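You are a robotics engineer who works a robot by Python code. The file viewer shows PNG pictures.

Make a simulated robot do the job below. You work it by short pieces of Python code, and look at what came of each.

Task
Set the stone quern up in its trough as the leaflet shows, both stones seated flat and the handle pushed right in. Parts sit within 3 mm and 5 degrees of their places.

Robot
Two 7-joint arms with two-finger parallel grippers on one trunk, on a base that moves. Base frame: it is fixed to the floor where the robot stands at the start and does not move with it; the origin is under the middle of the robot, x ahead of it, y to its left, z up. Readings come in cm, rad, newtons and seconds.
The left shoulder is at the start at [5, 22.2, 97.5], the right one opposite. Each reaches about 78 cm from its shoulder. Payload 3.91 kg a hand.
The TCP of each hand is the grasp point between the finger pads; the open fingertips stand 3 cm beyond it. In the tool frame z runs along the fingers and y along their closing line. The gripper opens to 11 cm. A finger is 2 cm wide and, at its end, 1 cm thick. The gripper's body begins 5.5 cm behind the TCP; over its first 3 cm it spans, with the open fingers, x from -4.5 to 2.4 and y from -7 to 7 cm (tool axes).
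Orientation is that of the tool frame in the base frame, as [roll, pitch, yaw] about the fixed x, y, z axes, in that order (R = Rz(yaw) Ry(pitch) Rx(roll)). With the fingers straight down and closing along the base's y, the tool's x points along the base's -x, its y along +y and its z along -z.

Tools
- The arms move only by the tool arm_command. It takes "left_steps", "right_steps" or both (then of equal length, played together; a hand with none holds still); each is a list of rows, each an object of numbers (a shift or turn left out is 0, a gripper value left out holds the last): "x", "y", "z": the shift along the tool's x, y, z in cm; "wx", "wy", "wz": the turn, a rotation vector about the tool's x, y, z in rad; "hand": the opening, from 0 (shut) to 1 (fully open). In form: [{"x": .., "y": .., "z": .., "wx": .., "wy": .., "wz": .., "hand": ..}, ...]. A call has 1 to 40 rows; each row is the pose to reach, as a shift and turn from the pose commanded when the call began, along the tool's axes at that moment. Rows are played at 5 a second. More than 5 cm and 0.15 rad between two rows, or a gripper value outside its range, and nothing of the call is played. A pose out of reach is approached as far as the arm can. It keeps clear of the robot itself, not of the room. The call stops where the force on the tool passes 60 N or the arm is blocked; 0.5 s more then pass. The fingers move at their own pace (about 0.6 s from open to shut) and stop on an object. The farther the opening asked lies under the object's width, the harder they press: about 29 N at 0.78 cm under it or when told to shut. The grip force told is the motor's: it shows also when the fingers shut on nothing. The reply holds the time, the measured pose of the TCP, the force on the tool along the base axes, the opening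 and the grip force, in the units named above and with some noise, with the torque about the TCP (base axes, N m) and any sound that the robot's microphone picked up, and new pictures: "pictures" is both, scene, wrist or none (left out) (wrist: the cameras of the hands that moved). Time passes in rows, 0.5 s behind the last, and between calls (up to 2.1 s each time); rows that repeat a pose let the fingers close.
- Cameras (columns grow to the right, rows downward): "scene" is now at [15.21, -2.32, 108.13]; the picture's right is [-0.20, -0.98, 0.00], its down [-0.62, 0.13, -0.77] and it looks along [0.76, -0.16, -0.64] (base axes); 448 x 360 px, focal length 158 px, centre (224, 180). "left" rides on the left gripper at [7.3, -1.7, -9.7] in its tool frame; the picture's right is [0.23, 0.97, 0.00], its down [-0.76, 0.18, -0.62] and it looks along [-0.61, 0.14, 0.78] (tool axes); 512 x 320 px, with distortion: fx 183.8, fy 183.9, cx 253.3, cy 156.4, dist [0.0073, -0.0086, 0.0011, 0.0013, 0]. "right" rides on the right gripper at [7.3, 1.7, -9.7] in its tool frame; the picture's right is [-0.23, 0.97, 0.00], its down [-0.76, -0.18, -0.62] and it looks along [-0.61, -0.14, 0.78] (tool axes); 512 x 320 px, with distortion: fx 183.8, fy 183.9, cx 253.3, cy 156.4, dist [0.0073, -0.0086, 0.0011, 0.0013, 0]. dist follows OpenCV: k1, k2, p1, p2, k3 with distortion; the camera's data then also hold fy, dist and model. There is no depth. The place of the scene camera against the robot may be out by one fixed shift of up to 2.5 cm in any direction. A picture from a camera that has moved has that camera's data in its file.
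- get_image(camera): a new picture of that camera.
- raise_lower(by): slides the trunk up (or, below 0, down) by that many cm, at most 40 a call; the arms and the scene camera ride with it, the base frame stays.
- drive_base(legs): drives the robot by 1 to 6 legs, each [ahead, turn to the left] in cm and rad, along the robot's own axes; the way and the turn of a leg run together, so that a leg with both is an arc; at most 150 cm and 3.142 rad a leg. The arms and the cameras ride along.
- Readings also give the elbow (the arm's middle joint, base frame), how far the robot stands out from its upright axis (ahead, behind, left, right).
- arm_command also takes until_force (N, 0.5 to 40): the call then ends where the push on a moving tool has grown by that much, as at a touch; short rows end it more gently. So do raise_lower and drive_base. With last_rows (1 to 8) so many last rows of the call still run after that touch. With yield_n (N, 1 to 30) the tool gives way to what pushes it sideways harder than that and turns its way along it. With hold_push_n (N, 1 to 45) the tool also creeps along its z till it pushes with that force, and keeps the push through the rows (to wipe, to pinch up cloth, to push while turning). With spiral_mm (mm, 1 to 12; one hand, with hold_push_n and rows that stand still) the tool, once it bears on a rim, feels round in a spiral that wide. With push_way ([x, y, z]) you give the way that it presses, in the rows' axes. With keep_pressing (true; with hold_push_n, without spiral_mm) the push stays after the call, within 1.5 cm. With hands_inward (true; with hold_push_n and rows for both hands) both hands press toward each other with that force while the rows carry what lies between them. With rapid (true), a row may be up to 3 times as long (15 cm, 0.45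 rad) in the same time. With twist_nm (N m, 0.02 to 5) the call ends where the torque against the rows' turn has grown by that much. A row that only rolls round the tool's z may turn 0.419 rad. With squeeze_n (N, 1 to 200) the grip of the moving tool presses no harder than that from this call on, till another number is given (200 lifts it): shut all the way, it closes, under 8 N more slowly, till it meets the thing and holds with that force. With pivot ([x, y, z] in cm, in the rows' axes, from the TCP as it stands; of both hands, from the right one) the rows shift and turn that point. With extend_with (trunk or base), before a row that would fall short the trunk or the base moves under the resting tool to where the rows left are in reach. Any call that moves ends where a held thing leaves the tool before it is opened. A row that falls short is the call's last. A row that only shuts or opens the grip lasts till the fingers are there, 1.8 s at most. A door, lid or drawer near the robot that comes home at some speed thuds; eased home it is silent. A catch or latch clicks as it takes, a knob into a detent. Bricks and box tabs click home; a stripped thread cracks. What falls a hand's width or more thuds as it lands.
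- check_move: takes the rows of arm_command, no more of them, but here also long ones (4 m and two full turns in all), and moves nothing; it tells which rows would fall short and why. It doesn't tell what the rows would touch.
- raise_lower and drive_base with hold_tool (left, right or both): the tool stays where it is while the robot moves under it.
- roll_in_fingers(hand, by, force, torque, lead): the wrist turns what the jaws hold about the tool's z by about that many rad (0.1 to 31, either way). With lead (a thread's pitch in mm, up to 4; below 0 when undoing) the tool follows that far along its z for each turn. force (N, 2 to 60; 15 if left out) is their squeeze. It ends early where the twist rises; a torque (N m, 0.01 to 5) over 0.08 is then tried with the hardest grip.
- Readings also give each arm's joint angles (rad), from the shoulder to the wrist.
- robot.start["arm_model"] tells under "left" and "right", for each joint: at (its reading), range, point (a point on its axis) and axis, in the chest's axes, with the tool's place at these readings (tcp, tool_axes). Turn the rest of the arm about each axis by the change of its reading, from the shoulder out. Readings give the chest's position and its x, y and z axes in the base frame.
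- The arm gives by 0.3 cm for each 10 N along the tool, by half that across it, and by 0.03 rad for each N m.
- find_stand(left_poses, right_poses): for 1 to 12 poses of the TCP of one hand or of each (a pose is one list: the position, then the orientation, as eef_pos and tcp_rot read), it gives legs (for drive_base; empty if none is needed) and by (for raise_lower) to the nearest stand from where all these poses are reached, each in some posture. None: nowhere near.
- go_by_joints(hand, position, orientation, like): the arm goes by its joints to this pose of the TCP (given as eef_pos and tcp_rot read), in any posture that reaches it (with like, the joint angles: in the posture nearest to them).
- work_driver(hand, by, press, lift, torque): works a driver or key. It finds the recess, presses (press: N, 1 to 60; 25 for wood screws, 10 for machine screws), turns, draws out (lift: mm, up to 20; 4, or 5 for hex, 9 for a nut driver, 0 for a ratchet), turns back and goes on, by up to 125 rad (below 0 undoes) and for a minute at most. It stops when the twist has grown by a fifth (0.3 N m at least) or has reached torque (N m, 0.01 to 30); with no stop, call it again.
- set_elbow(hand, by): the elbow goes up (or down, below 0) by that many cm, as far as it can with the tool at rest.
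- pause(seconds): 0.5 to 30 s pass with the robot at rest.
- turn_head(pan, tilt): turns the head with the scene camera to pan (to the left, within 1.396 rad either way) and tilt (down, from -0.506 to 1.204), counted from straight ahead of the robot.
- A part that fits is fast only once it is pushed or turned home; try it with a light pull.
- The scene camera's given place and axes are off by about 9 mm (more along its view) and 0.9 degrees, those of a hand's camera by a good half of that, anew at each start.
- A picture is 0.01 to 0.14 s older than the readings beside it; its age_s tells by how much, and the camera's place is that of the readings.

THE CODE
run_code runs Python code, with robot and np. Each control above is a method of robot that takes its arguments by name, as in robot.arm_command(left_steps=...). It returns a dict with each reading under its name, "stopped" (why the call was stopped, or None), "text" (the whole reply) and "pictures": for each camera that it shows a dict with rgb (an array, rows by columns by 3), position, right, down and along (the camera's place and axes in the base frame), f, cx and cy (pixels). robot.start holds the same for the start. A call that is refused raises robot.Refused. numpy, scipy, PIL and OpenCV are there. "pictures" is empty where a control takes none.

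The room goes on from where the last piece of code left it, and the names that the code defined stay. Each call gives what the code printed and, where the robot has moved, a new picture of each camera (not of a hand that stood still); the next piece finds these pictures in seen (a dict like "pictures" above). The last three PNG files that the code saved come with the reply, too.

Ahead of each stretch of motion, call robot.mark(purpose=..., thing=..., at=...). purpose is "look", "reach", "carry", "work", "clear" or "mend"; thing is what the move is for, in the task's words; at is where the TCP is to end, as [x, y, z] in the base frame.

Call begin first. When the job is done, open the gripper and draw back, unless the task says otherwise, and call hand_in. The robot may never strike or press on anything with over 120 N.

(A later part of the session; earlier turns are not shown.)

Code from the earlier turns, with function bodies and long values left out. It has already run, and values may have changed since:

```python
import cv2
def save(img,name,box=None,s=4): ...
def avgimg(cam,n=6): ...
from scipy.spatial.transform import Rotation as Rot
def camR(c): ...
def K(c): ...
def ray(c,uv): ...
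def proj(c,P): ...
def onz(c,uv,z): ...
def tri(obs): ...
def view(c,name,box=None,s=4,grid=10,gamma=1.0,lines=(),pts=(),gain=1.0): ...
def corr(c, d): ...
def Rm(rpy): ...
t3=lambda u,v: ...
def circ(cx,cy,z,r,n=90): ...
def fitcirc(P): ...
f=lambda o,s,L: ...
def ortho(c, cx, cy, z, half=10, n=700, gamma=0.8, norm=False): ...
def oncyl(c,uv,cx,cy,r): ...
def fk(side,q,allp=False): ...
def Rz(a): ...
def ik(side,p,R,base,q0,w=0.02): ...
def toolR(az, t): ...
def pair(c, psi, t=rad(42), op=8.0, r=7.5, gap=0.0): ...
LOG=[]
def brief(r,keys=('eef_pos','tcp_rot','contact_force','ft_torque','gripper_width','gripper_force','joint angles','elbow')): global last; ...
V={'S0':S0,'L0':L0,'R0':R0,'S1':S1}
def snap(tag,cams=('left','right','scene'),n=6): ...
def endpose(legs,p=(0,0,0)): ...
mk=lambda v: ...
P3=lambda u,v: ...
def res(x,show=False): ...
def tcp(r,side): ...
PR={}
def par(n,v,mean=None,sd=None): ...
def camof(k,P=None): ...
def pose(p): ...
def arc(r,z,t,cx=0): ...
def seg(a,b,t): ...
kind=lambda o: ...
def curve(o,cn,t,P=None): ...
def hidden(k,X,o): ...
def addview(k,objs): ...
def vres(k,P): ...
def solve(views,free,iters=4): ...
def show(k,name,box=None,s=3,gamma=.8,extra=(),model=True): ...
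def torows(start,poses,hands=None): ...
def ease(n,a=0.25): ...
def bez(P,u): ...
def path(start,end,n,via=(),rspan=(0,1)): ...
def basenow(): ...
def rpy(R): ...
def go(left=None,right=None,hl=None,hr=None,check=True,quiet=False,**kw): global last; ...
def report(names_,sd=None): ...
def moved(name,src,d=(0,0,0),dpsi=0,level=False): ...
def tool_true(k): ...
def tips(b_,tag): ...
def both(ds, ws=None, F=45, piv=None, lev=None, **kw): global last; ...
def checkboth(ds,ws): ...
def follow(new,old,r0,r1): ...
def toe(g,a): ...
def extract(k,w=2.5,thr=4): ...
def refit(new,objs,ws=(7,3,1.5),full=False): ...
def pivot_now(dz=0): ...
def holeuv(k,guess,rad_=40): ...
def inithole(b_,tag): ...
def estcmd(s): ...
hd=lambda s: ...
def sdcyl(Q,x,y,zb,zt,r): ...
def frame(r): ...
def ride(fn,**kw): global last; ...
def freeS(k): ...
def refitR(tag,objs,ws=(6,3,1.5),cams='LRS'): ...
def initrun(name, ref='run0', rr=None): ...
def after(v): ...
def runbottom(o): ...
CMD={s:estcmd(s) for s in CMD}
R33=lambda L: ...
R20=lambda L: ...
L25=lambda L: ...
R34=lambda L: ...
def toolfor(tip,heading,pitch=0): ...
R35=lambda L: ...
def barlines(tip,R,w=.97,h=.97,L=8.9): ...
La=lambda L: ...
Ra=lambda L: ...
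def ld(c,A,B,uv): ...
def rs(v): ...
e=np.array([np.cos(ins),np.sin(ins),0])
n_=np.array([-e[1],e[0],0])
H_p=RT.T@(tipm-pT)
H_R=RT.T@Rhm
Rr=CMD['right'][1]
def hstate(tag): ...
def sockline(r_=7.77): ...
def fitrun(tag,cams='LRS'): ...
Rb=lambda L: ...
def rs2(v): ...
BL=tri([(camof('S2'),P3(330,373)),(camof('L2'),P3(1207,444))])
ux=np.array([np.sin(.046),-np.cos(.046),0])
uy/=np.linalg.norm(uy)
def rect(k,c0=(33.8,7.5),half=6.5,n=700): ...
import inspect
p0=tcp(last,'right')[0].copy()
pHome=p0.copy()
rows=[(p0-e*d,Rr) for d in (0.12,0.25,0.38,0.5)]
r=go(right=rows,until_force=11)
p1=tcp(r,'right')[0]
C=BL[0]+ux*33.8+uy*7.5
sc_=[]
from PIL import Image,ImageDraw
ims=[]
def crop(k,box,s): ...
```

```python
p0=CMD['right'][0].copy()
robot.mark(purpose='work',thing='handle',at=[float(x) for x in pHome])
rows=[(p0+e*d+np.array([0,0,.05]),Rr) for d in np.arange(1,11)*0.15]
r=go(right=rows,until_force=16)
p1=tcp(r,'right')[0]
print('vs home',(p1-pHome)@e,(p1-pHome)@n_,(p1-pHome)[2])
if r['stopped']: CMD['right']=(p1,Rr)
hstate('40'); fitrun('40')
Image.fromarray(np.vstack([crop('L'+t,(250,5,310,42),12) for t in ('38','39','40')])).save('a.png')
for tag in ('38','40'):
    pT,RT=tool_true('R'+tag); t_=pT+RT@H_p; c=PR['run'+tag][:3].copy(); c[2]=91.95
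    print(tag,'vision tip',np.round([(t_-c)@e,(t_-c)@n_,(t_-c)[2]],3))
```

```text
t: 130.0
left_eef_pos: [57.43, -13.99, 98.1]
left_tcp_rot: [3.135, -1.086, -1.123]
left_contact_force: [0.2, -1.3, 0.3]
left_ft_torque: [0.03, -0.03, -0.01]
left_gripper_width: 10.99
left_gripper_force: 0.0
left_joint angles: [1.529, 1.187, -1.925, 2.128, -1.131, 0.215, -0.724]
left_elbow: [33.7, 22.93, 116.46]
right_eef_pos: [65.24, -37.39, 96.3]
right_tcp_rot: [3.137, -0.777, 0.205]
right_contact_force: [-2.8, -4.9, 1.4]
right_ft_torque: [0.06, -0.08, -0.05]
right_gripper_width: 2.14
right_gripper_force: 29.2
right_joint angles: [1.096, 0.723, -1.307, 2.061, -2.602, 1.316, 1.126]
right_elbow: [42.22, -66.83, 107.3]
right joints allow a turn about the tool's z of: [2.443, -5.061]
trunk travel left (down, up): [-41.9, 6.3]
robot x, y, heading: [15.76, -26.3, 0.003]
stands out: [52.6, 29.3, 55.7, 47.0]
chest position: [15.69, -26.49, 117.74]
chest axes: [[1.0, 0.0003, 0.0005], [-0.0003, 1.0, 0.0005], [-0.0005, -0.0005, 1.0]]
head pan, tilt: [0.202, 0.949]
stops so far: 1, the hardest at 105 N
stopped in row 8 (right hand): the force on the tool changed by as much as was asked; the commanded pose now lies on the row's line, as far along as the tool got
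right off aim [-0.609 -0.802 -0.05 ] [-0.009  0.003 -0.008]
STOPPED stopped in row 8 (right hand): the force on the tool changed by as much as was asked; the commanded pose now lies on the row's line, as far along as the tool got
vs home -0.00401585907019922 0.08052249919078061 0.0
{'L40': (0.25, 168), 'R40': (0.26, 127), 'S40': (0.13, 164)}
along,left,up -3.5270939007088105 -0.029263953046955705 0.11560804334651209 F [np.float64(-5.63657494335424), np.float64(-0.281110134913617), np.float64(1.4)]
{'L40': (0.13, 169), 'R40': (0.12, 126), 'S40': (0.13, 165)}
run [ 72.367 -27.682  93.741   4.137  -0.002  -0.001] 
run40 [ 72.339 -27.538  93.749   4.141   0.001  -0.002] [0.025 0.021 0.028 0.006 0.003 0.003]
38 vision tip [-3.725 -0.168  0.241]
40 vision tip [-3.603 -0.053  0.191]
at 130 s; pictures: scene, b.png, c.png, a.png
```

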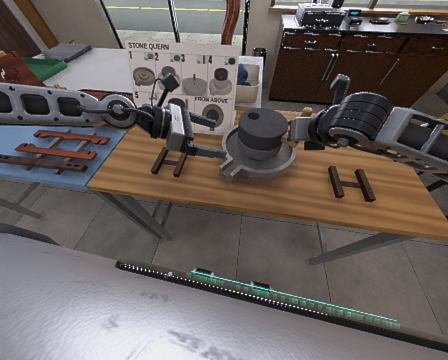

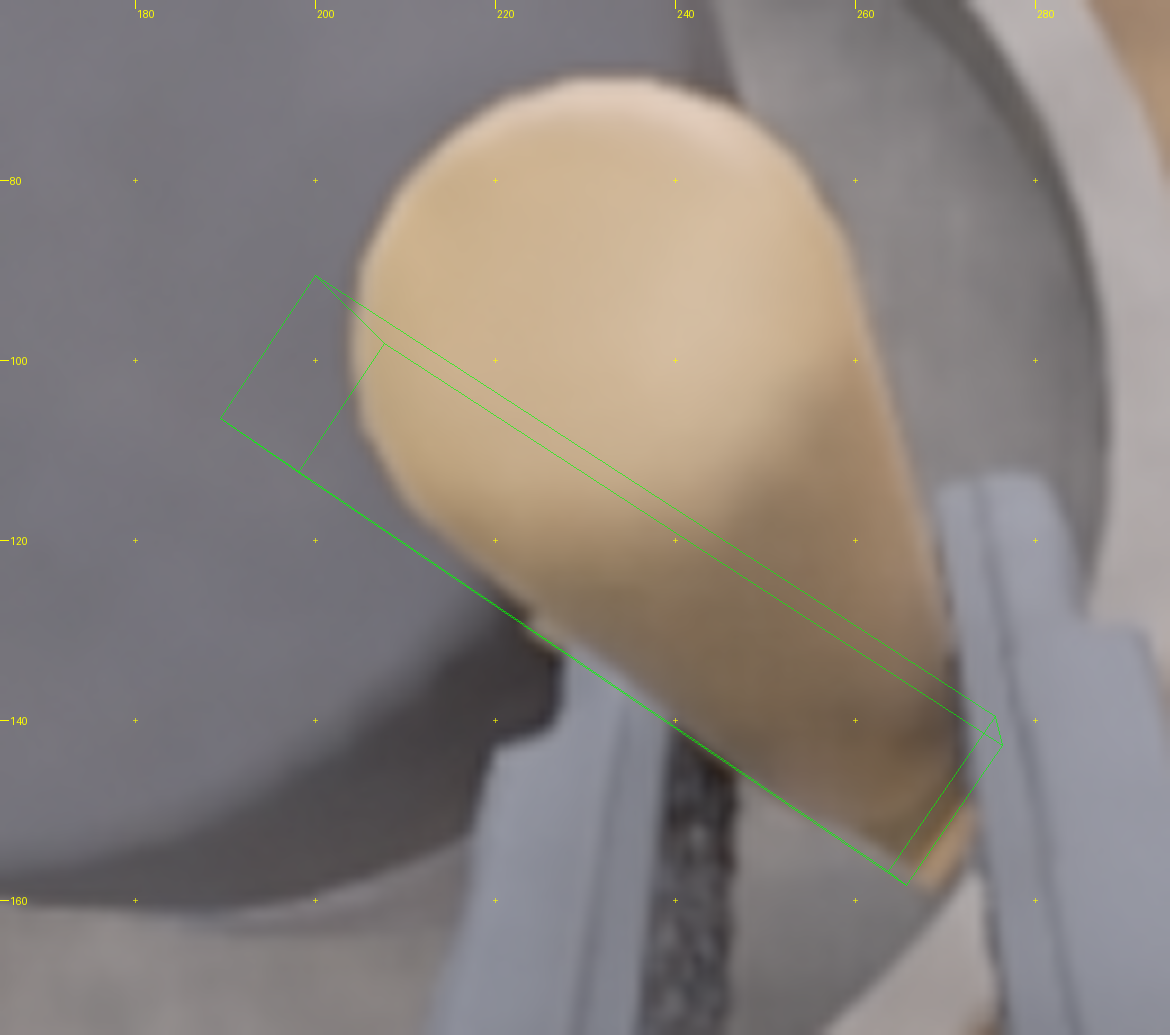

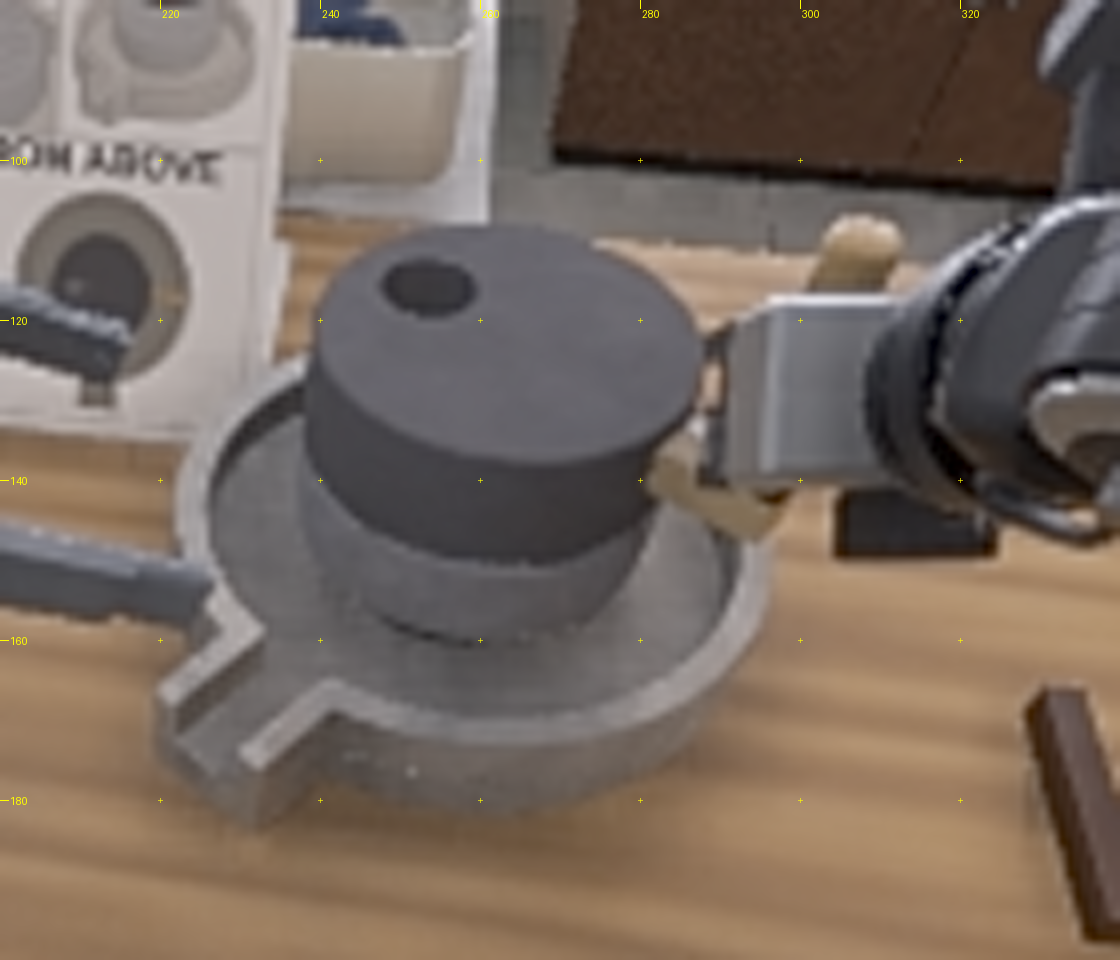

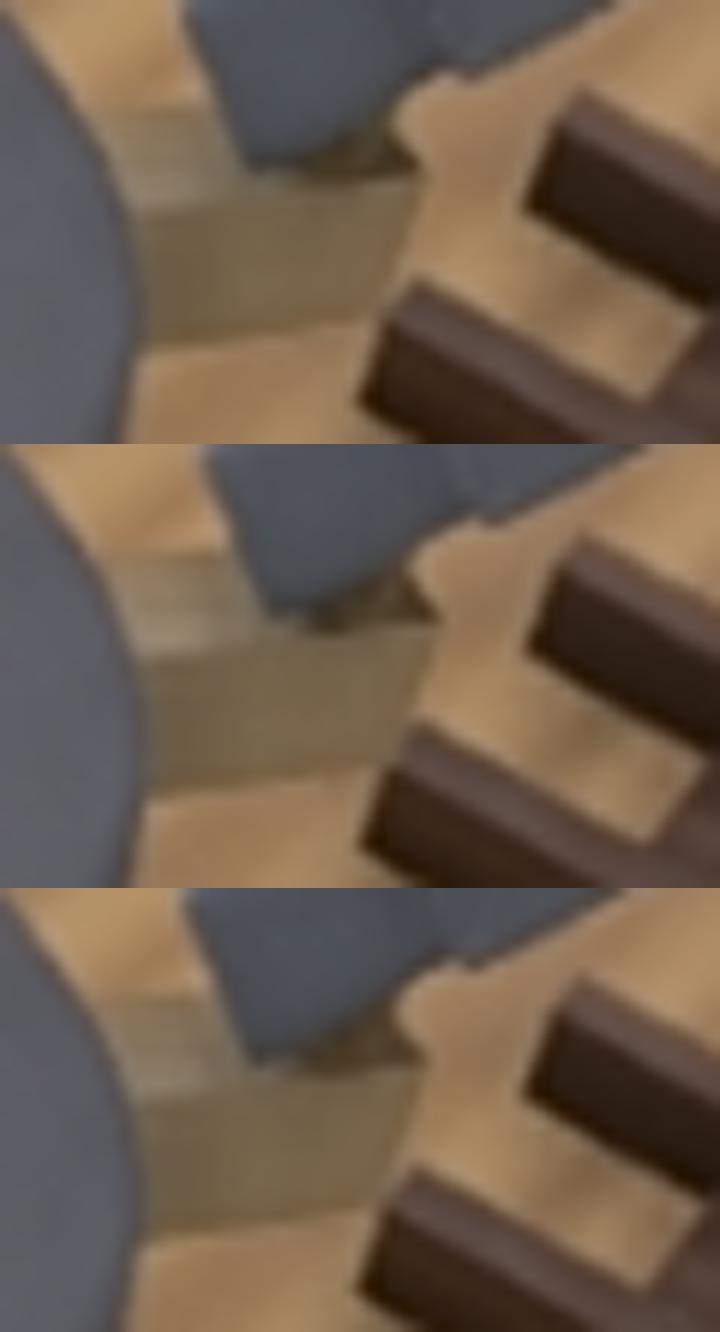

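```python
p0=CMD['right'][0].copy(); zt=Rr[:,2]
def plan(end):
    pl=[(p0,Rr)]+path((p0,Rr),(np.array(end,float),Rr),11,via=[p0-4*zt-0.25*e,p0-8*zt-0.1*e,p0-10*zt])
    return pl
for end in ([55.5,-39.4,106.3],[57,-43,106],[58,-46,106],[59,-47,105]):
    pl=plan(end)
    print(end,robot.check_move(right_steps=torows(CMD['right'],pl,[.3]*len(pl)))['text'][:400])
    print(np.round([(p-p0)@Rr for p,_ in pl],2).tolist())
```

```text
[55.5, -39.4, 106.3] every row is in reach
[[0.0, 0.0, 0.0], [-0.01, 0.01, -0.36], [-0.04, 0.05, -1.44], [-0.06, 0.08, -3.16], [-0.06, 0.09, -4.96], [-0.06, 0.08, -6.64], [-0.04, 0.05, -8.2], [-0.03, 0.01, -9.72], [-0.02, -0.03, -11.25], [-0.02, -0.07, -12.75], [-0.02, -0.1, -13.75], [-0.02, -0.11, -14.1]]
[57, -43, 106] every row is in reach
[[0.0, 0.0, 0.0], [-0.01, 0.01, -0.36], [-0.04, 0.05, -1.44], [-0.06, 0.09, -3.16], [-0.06, 0.13, -4.95], [-0.05, 0.22, -6.61], [-0.01, 0.43, -8.14], [0.04, 0.84, -9.56], [0.11, 1.56, -10.96], [0.2, 2.58, -12.26], [0.27, 3.41, -13.1], [0.29, 3.73, -13.4]]
[58, -46, 106] every row is in reach
[[0.0, 0.0, 0.0], [-0.01, 0.01, -0.36], [-0.04, 0.05, -1.44], [-0.06, 0.09, -3.16], [-0.06, 0.16, -4.95], [-0.04, 0.34, -6.6], [0.01, 0.74, -8.11], [0.09, 1.52, -9.51], [0.22, 2.87, -10.86], [0.38, 4.75, -12.09], [0.5, 6.28, -12.88], [0.55, 6.87, -13.16]]
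[59, -47, 105] every row is in reach
[[0.0, 0.0, 0.0], [-0.01, 0.01, -0.36], [-0.04, 0.05, -1.44], [-0.06, 0.1, -3.15], [-0.06, 0.17, -4.94], [-0.04, 0.38, -6.55], [-0.0, 0.86, -7.99], [0.06, 1.78, -9.24], [0.16, 3.37, -10.34], [0.27, 5.57, -11.23], [0.36, 7.37, -11.74], [0.4, 8.06, -11.91]]
at 130 s; pictures: scene
```

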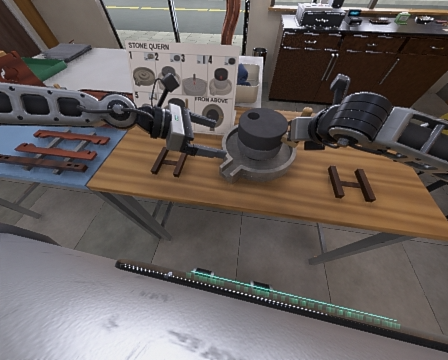

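```python
end=[57,-43,106]
pl=plan(end); pl=[pl[0]]+pl
hr=[.3]*6+[.45,.7,1,1,1,1,1]
robot.mark(purpose='clear',thing='handle',at=end)
r=go(right=pl,hr=hr)
snap('41'); refitR('41',['trough','bed','run'],ws=(6,3,1.5)); fitrun('41')
pT,RT=tool_true('R40'); t_=pT+RT@H_p; B=barlines(t_,RT@H_R,.917,.917,8.75)
Image.fromarray(np.vstack([crop('L'+t,(250,0,310,42),12) for t in ('40','41')])).save('a.png')
show('R41','b.png',(120,20,330,180),6,.7,model=False); show('S41','c.png',(200,80,340,200),8,.7,model=False)
```

```text
t: 133.3
left_eef_pos: [57.45, -13.97, 98.07]
left_tcp_rot: [3.135, -1.083, -1.12]
left_contact_force: [0.4, 0.7, -0.5]
left_ft_torque: [0.0, -0.04, 0.0]
left_gripper_width: 10.99
left_gripper_force: 0.0
left_joint angles: [1.529, 1.187, -1.923, 2.128, -1.131, 0.215, -0.724]
left_elbow: [33.7, 22.93, 116.46]
right_eef_pos: [57.0, -42.86, 106.08]
right_tcp_rot: [-3.139, -0.776, 0.206]
right_contact_force: [-0.4, -0.1, 0.0]
right_ft_torque: [-0.01, 0.01, -0.02]
right_gripper_width: 10.96
right_gripper_force: 0.1
right_joint angles: [1.206, 1.005, -1.091, 2.454, -2.276, 1.501, 1.126]
right_elbow: [37.33, -72.6, 112.2]
right joints allow a turn about the tool's z of: [2.443, -4.363]
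trunk travel left (down, up): [-41.9, 6.3]
robot x, y, heading: [15.75, -26.31, 0.003]
stands out: [49.0, 29.3, 55.8, 53.0]
chest position: [15.73, -26.46, 117.74]
chest axes: [[1.0, 0.0001, 0.0], [-0.0001, 1.0, 0.0001], [0.0, -0.0001, 1.0]]
head pan, tilt: [0.202, 0.949]
stops so far: 1, the hardest at 105 N
right off aim [0.   0.14 0.08] [-0.004  0.005 -0.002]
{'L41': (0.25, 167), 'R41': (0.24, 184), 'S41': (0.13, 194)}
{'L41': (0.11, 166), 'R41': (0.11, 184), 'S41': (0.13, 194)}
run [ 72.367 -27.682  93.741   4.137  -0.002  -0.001] 
run41 [ 72.348 -27.514  93.757   4.138  -0.001   0.002] [0.027 0.022 0.028 0.007 0.004 0.003]
at 133 s; pictures: scene, right, a.png, b.png, c.png
```

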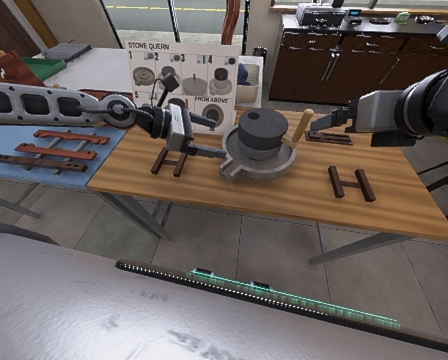

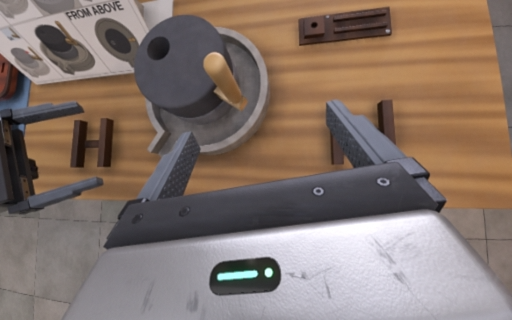

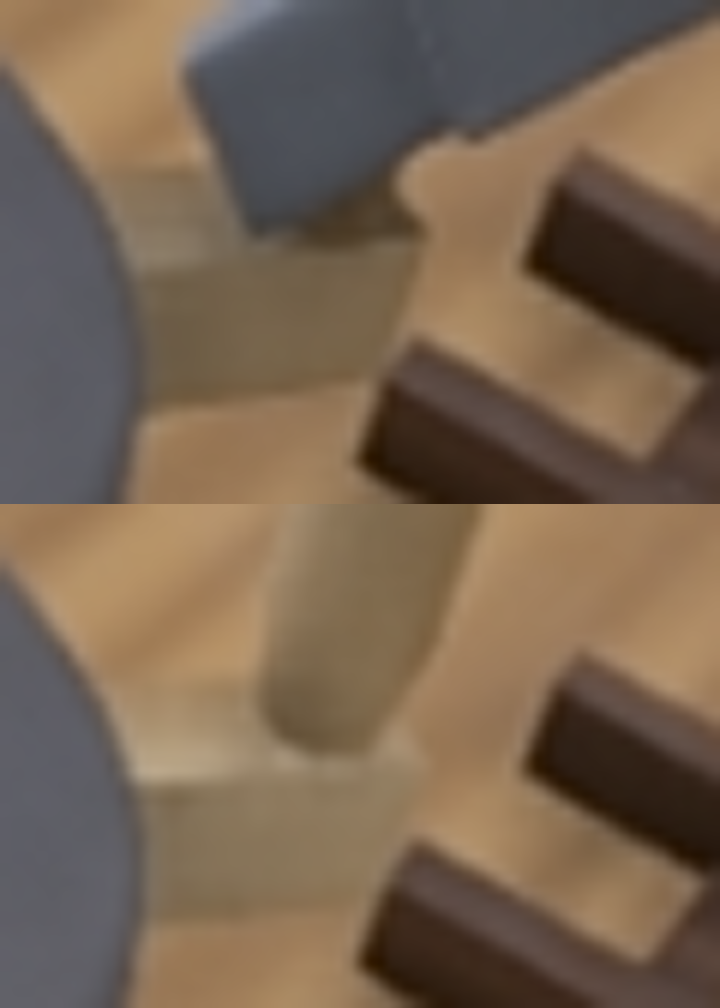

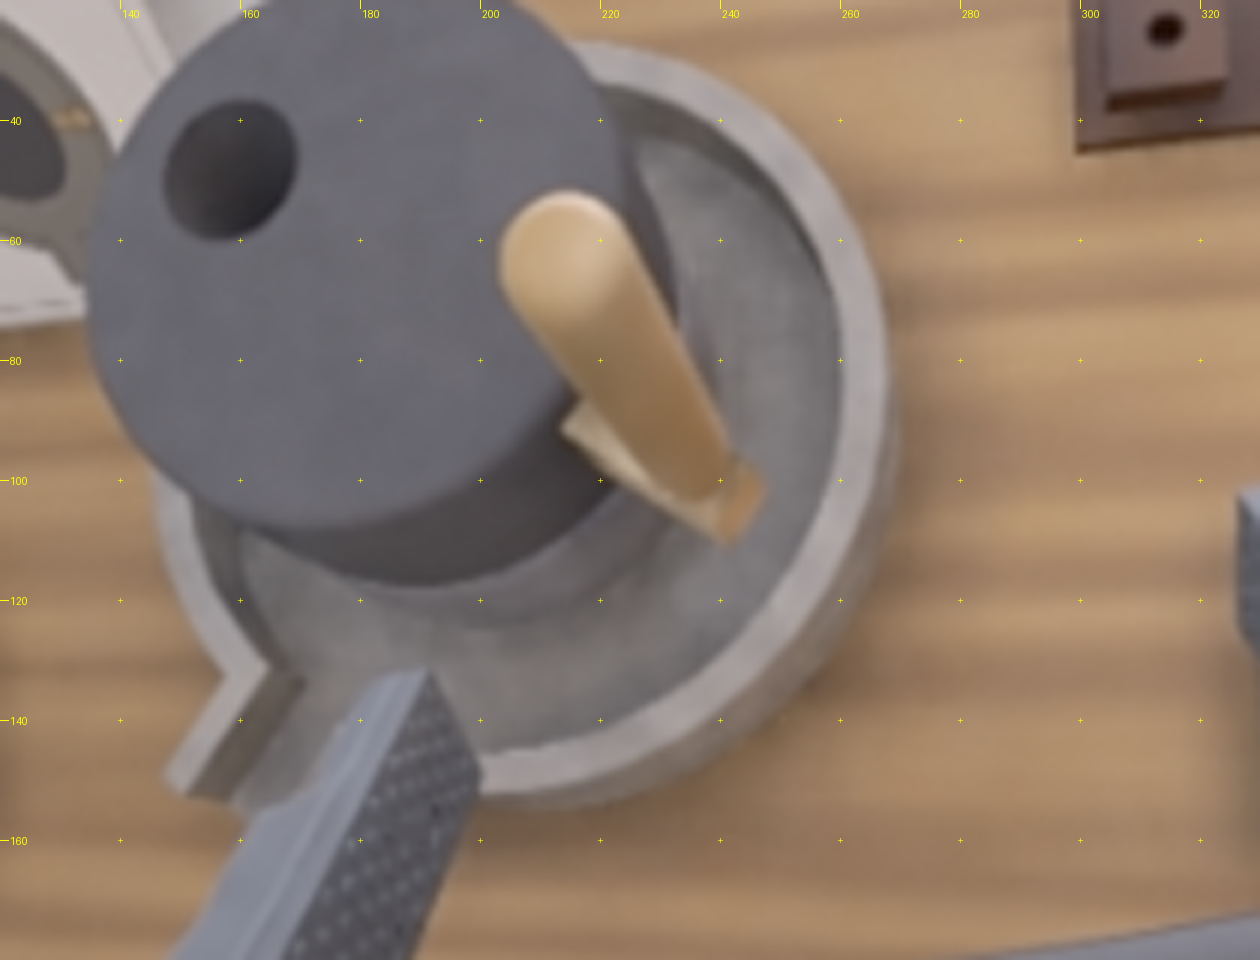

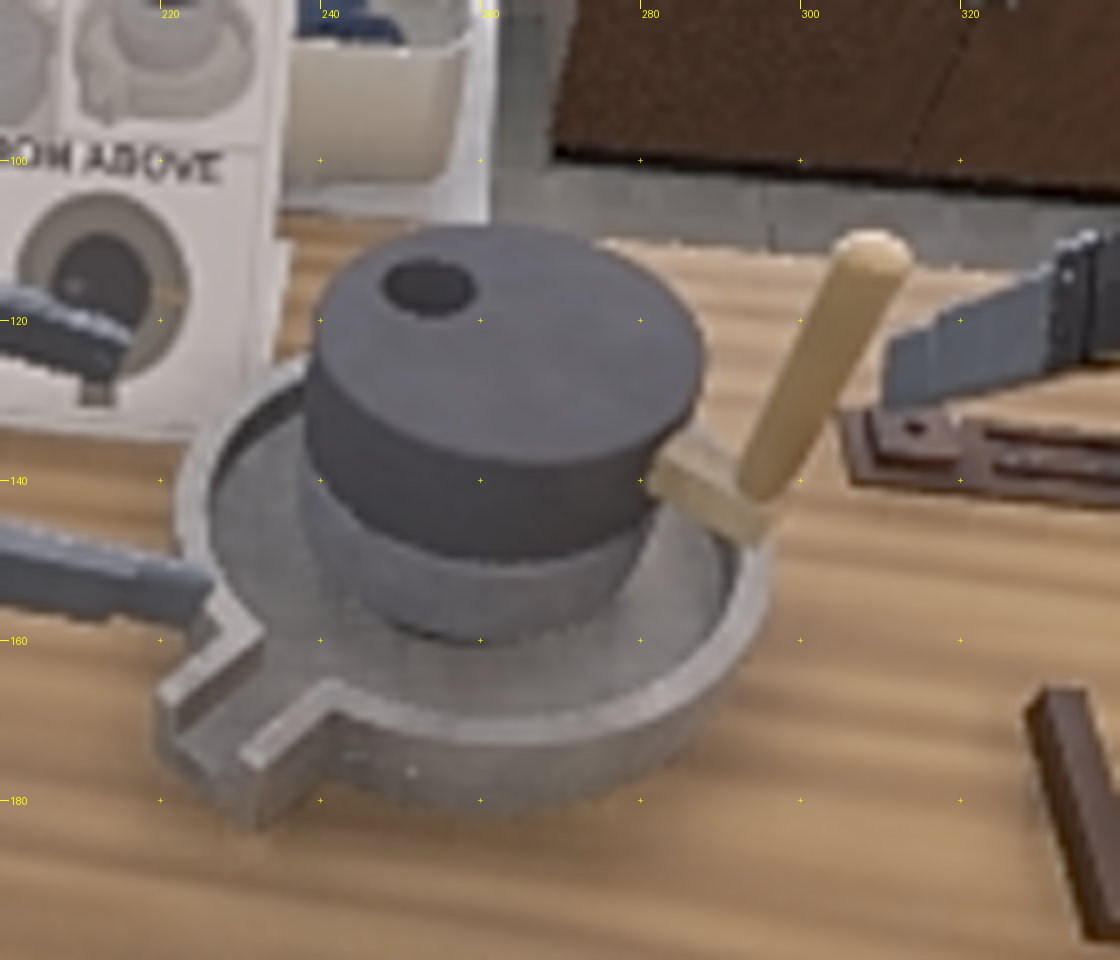

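```python
cR,cS,cL=camof('R41'),camof('S41'),camof('L41')
c=PR['run41'][:3].copy(); c[2]=91.95
def loc(p): return np.round([(p-c)@e,(p-c)@n_,(p-c)[2]],2)
def tri2(obs):
    A=np.zeros((3,3)); b=np.zeros(3)
    for cam,uv in obs:
        d=np.ravel(ray(cam,*uv) if len(inspect.signature(ray).parameters)==3 else ray(cam,uv)); d=d/np.linalg.norm(d); M=np.eye(3)-np.outer(d,d); A+=M; b+=M@cam['position']
    p=np.linalg.solve(A,b); return p,[np.round(proj(cam,p)[0]-uv,1) for cam,uv in obs]
topc=tri2([(cR,(120+567/6,20+256/6)),(cS,(200+872/8,80+265/8))]); print('top',loc(topc[0]),topc[1])
cor=tri2([(cR,(120+714/6,20+535/6)),(cL,(250+428/12,(762-504)/12)),(cS,(200+757/8,80+518/8))]); print('bar end top-left corner',loc(cor[0]),cor[1])
def model(tipal,lat,up,pitch,yaw):
    Rh_=np.c_[e,n_,[0,0,1]]@Rot.from_euler('yz',[-pitch,yaw]).as_matrix()
    t_=c+e*tipal+n_*lat+np.array([0,0,up])
    L=barlines(t_,Rh_,.9,.9,8.75)
    a=np.linspace(0,2*np.pi,40)
    for h in (2,6,9.7):
        L.append(t_+(np.c_[-7.7+1.1*np.cos(a),1.1*np.sin(a),0*a+h])@Rh_.T)
    return L
B=model(-3.73,0,0.2,np.radians(2),0)
show('L41','a.png',(230,0,310,50),14,.8,B,model=False); show('R41','b.png',(185,40,265,125),12,.7,B,model=False); show('S41','c.png',(265,100,325,155),16,.7,B,model=False)
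print('runner off axis',PR['run41'][:2]-PR['trough'][:2],'yaw off deg',np.degrees(PR['run41'][3]-PR['trough'][3]-np.pi/2))
```

```text
top [-11.6   -0.22   9.88] [array([0.7, 0.8]), array([-0.2, -0.4])]
bar end top-left corner [-12.48   1.01   0.69] [array([-1.4, -0.6]), array([-0.4,  1.4]), array([1.1, 0. ])]
runner off axis [0.125 0.11 ] yaw off deg -0.5190233892224632
at 133 s; pictures: a.png, b.png, c.png
```

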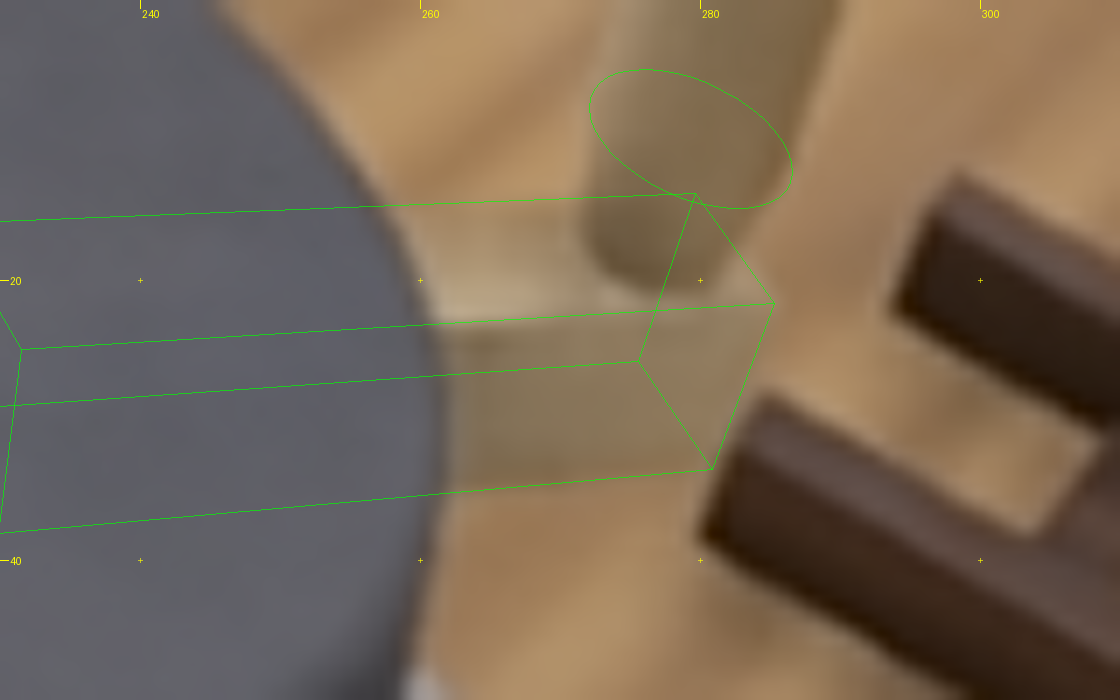

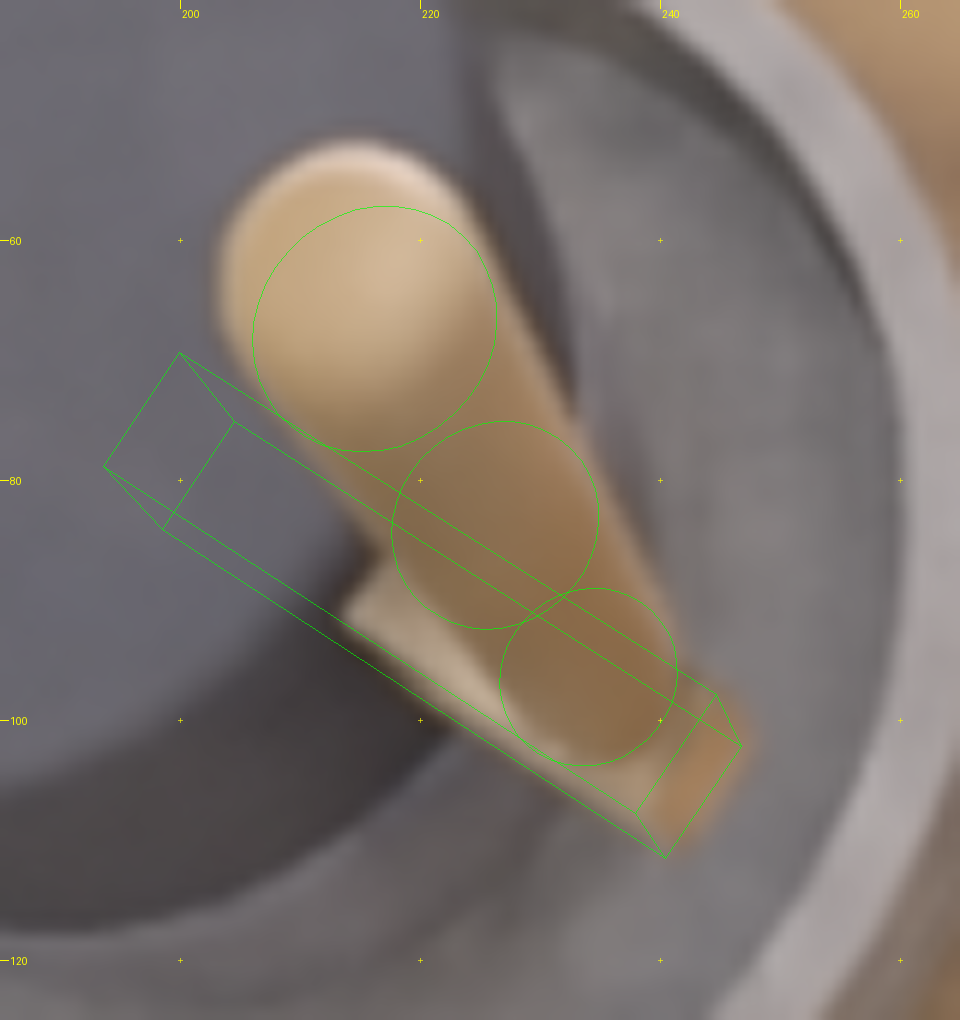

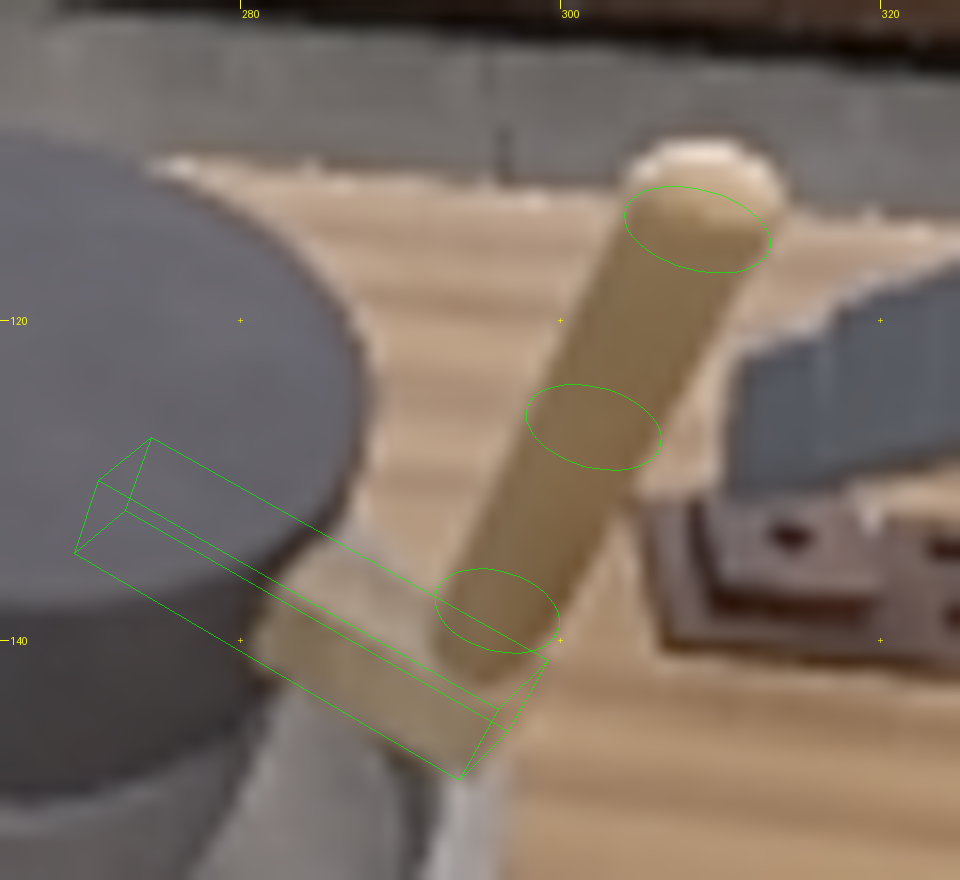

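Request:
hand_in()

```text
Handed in.
```

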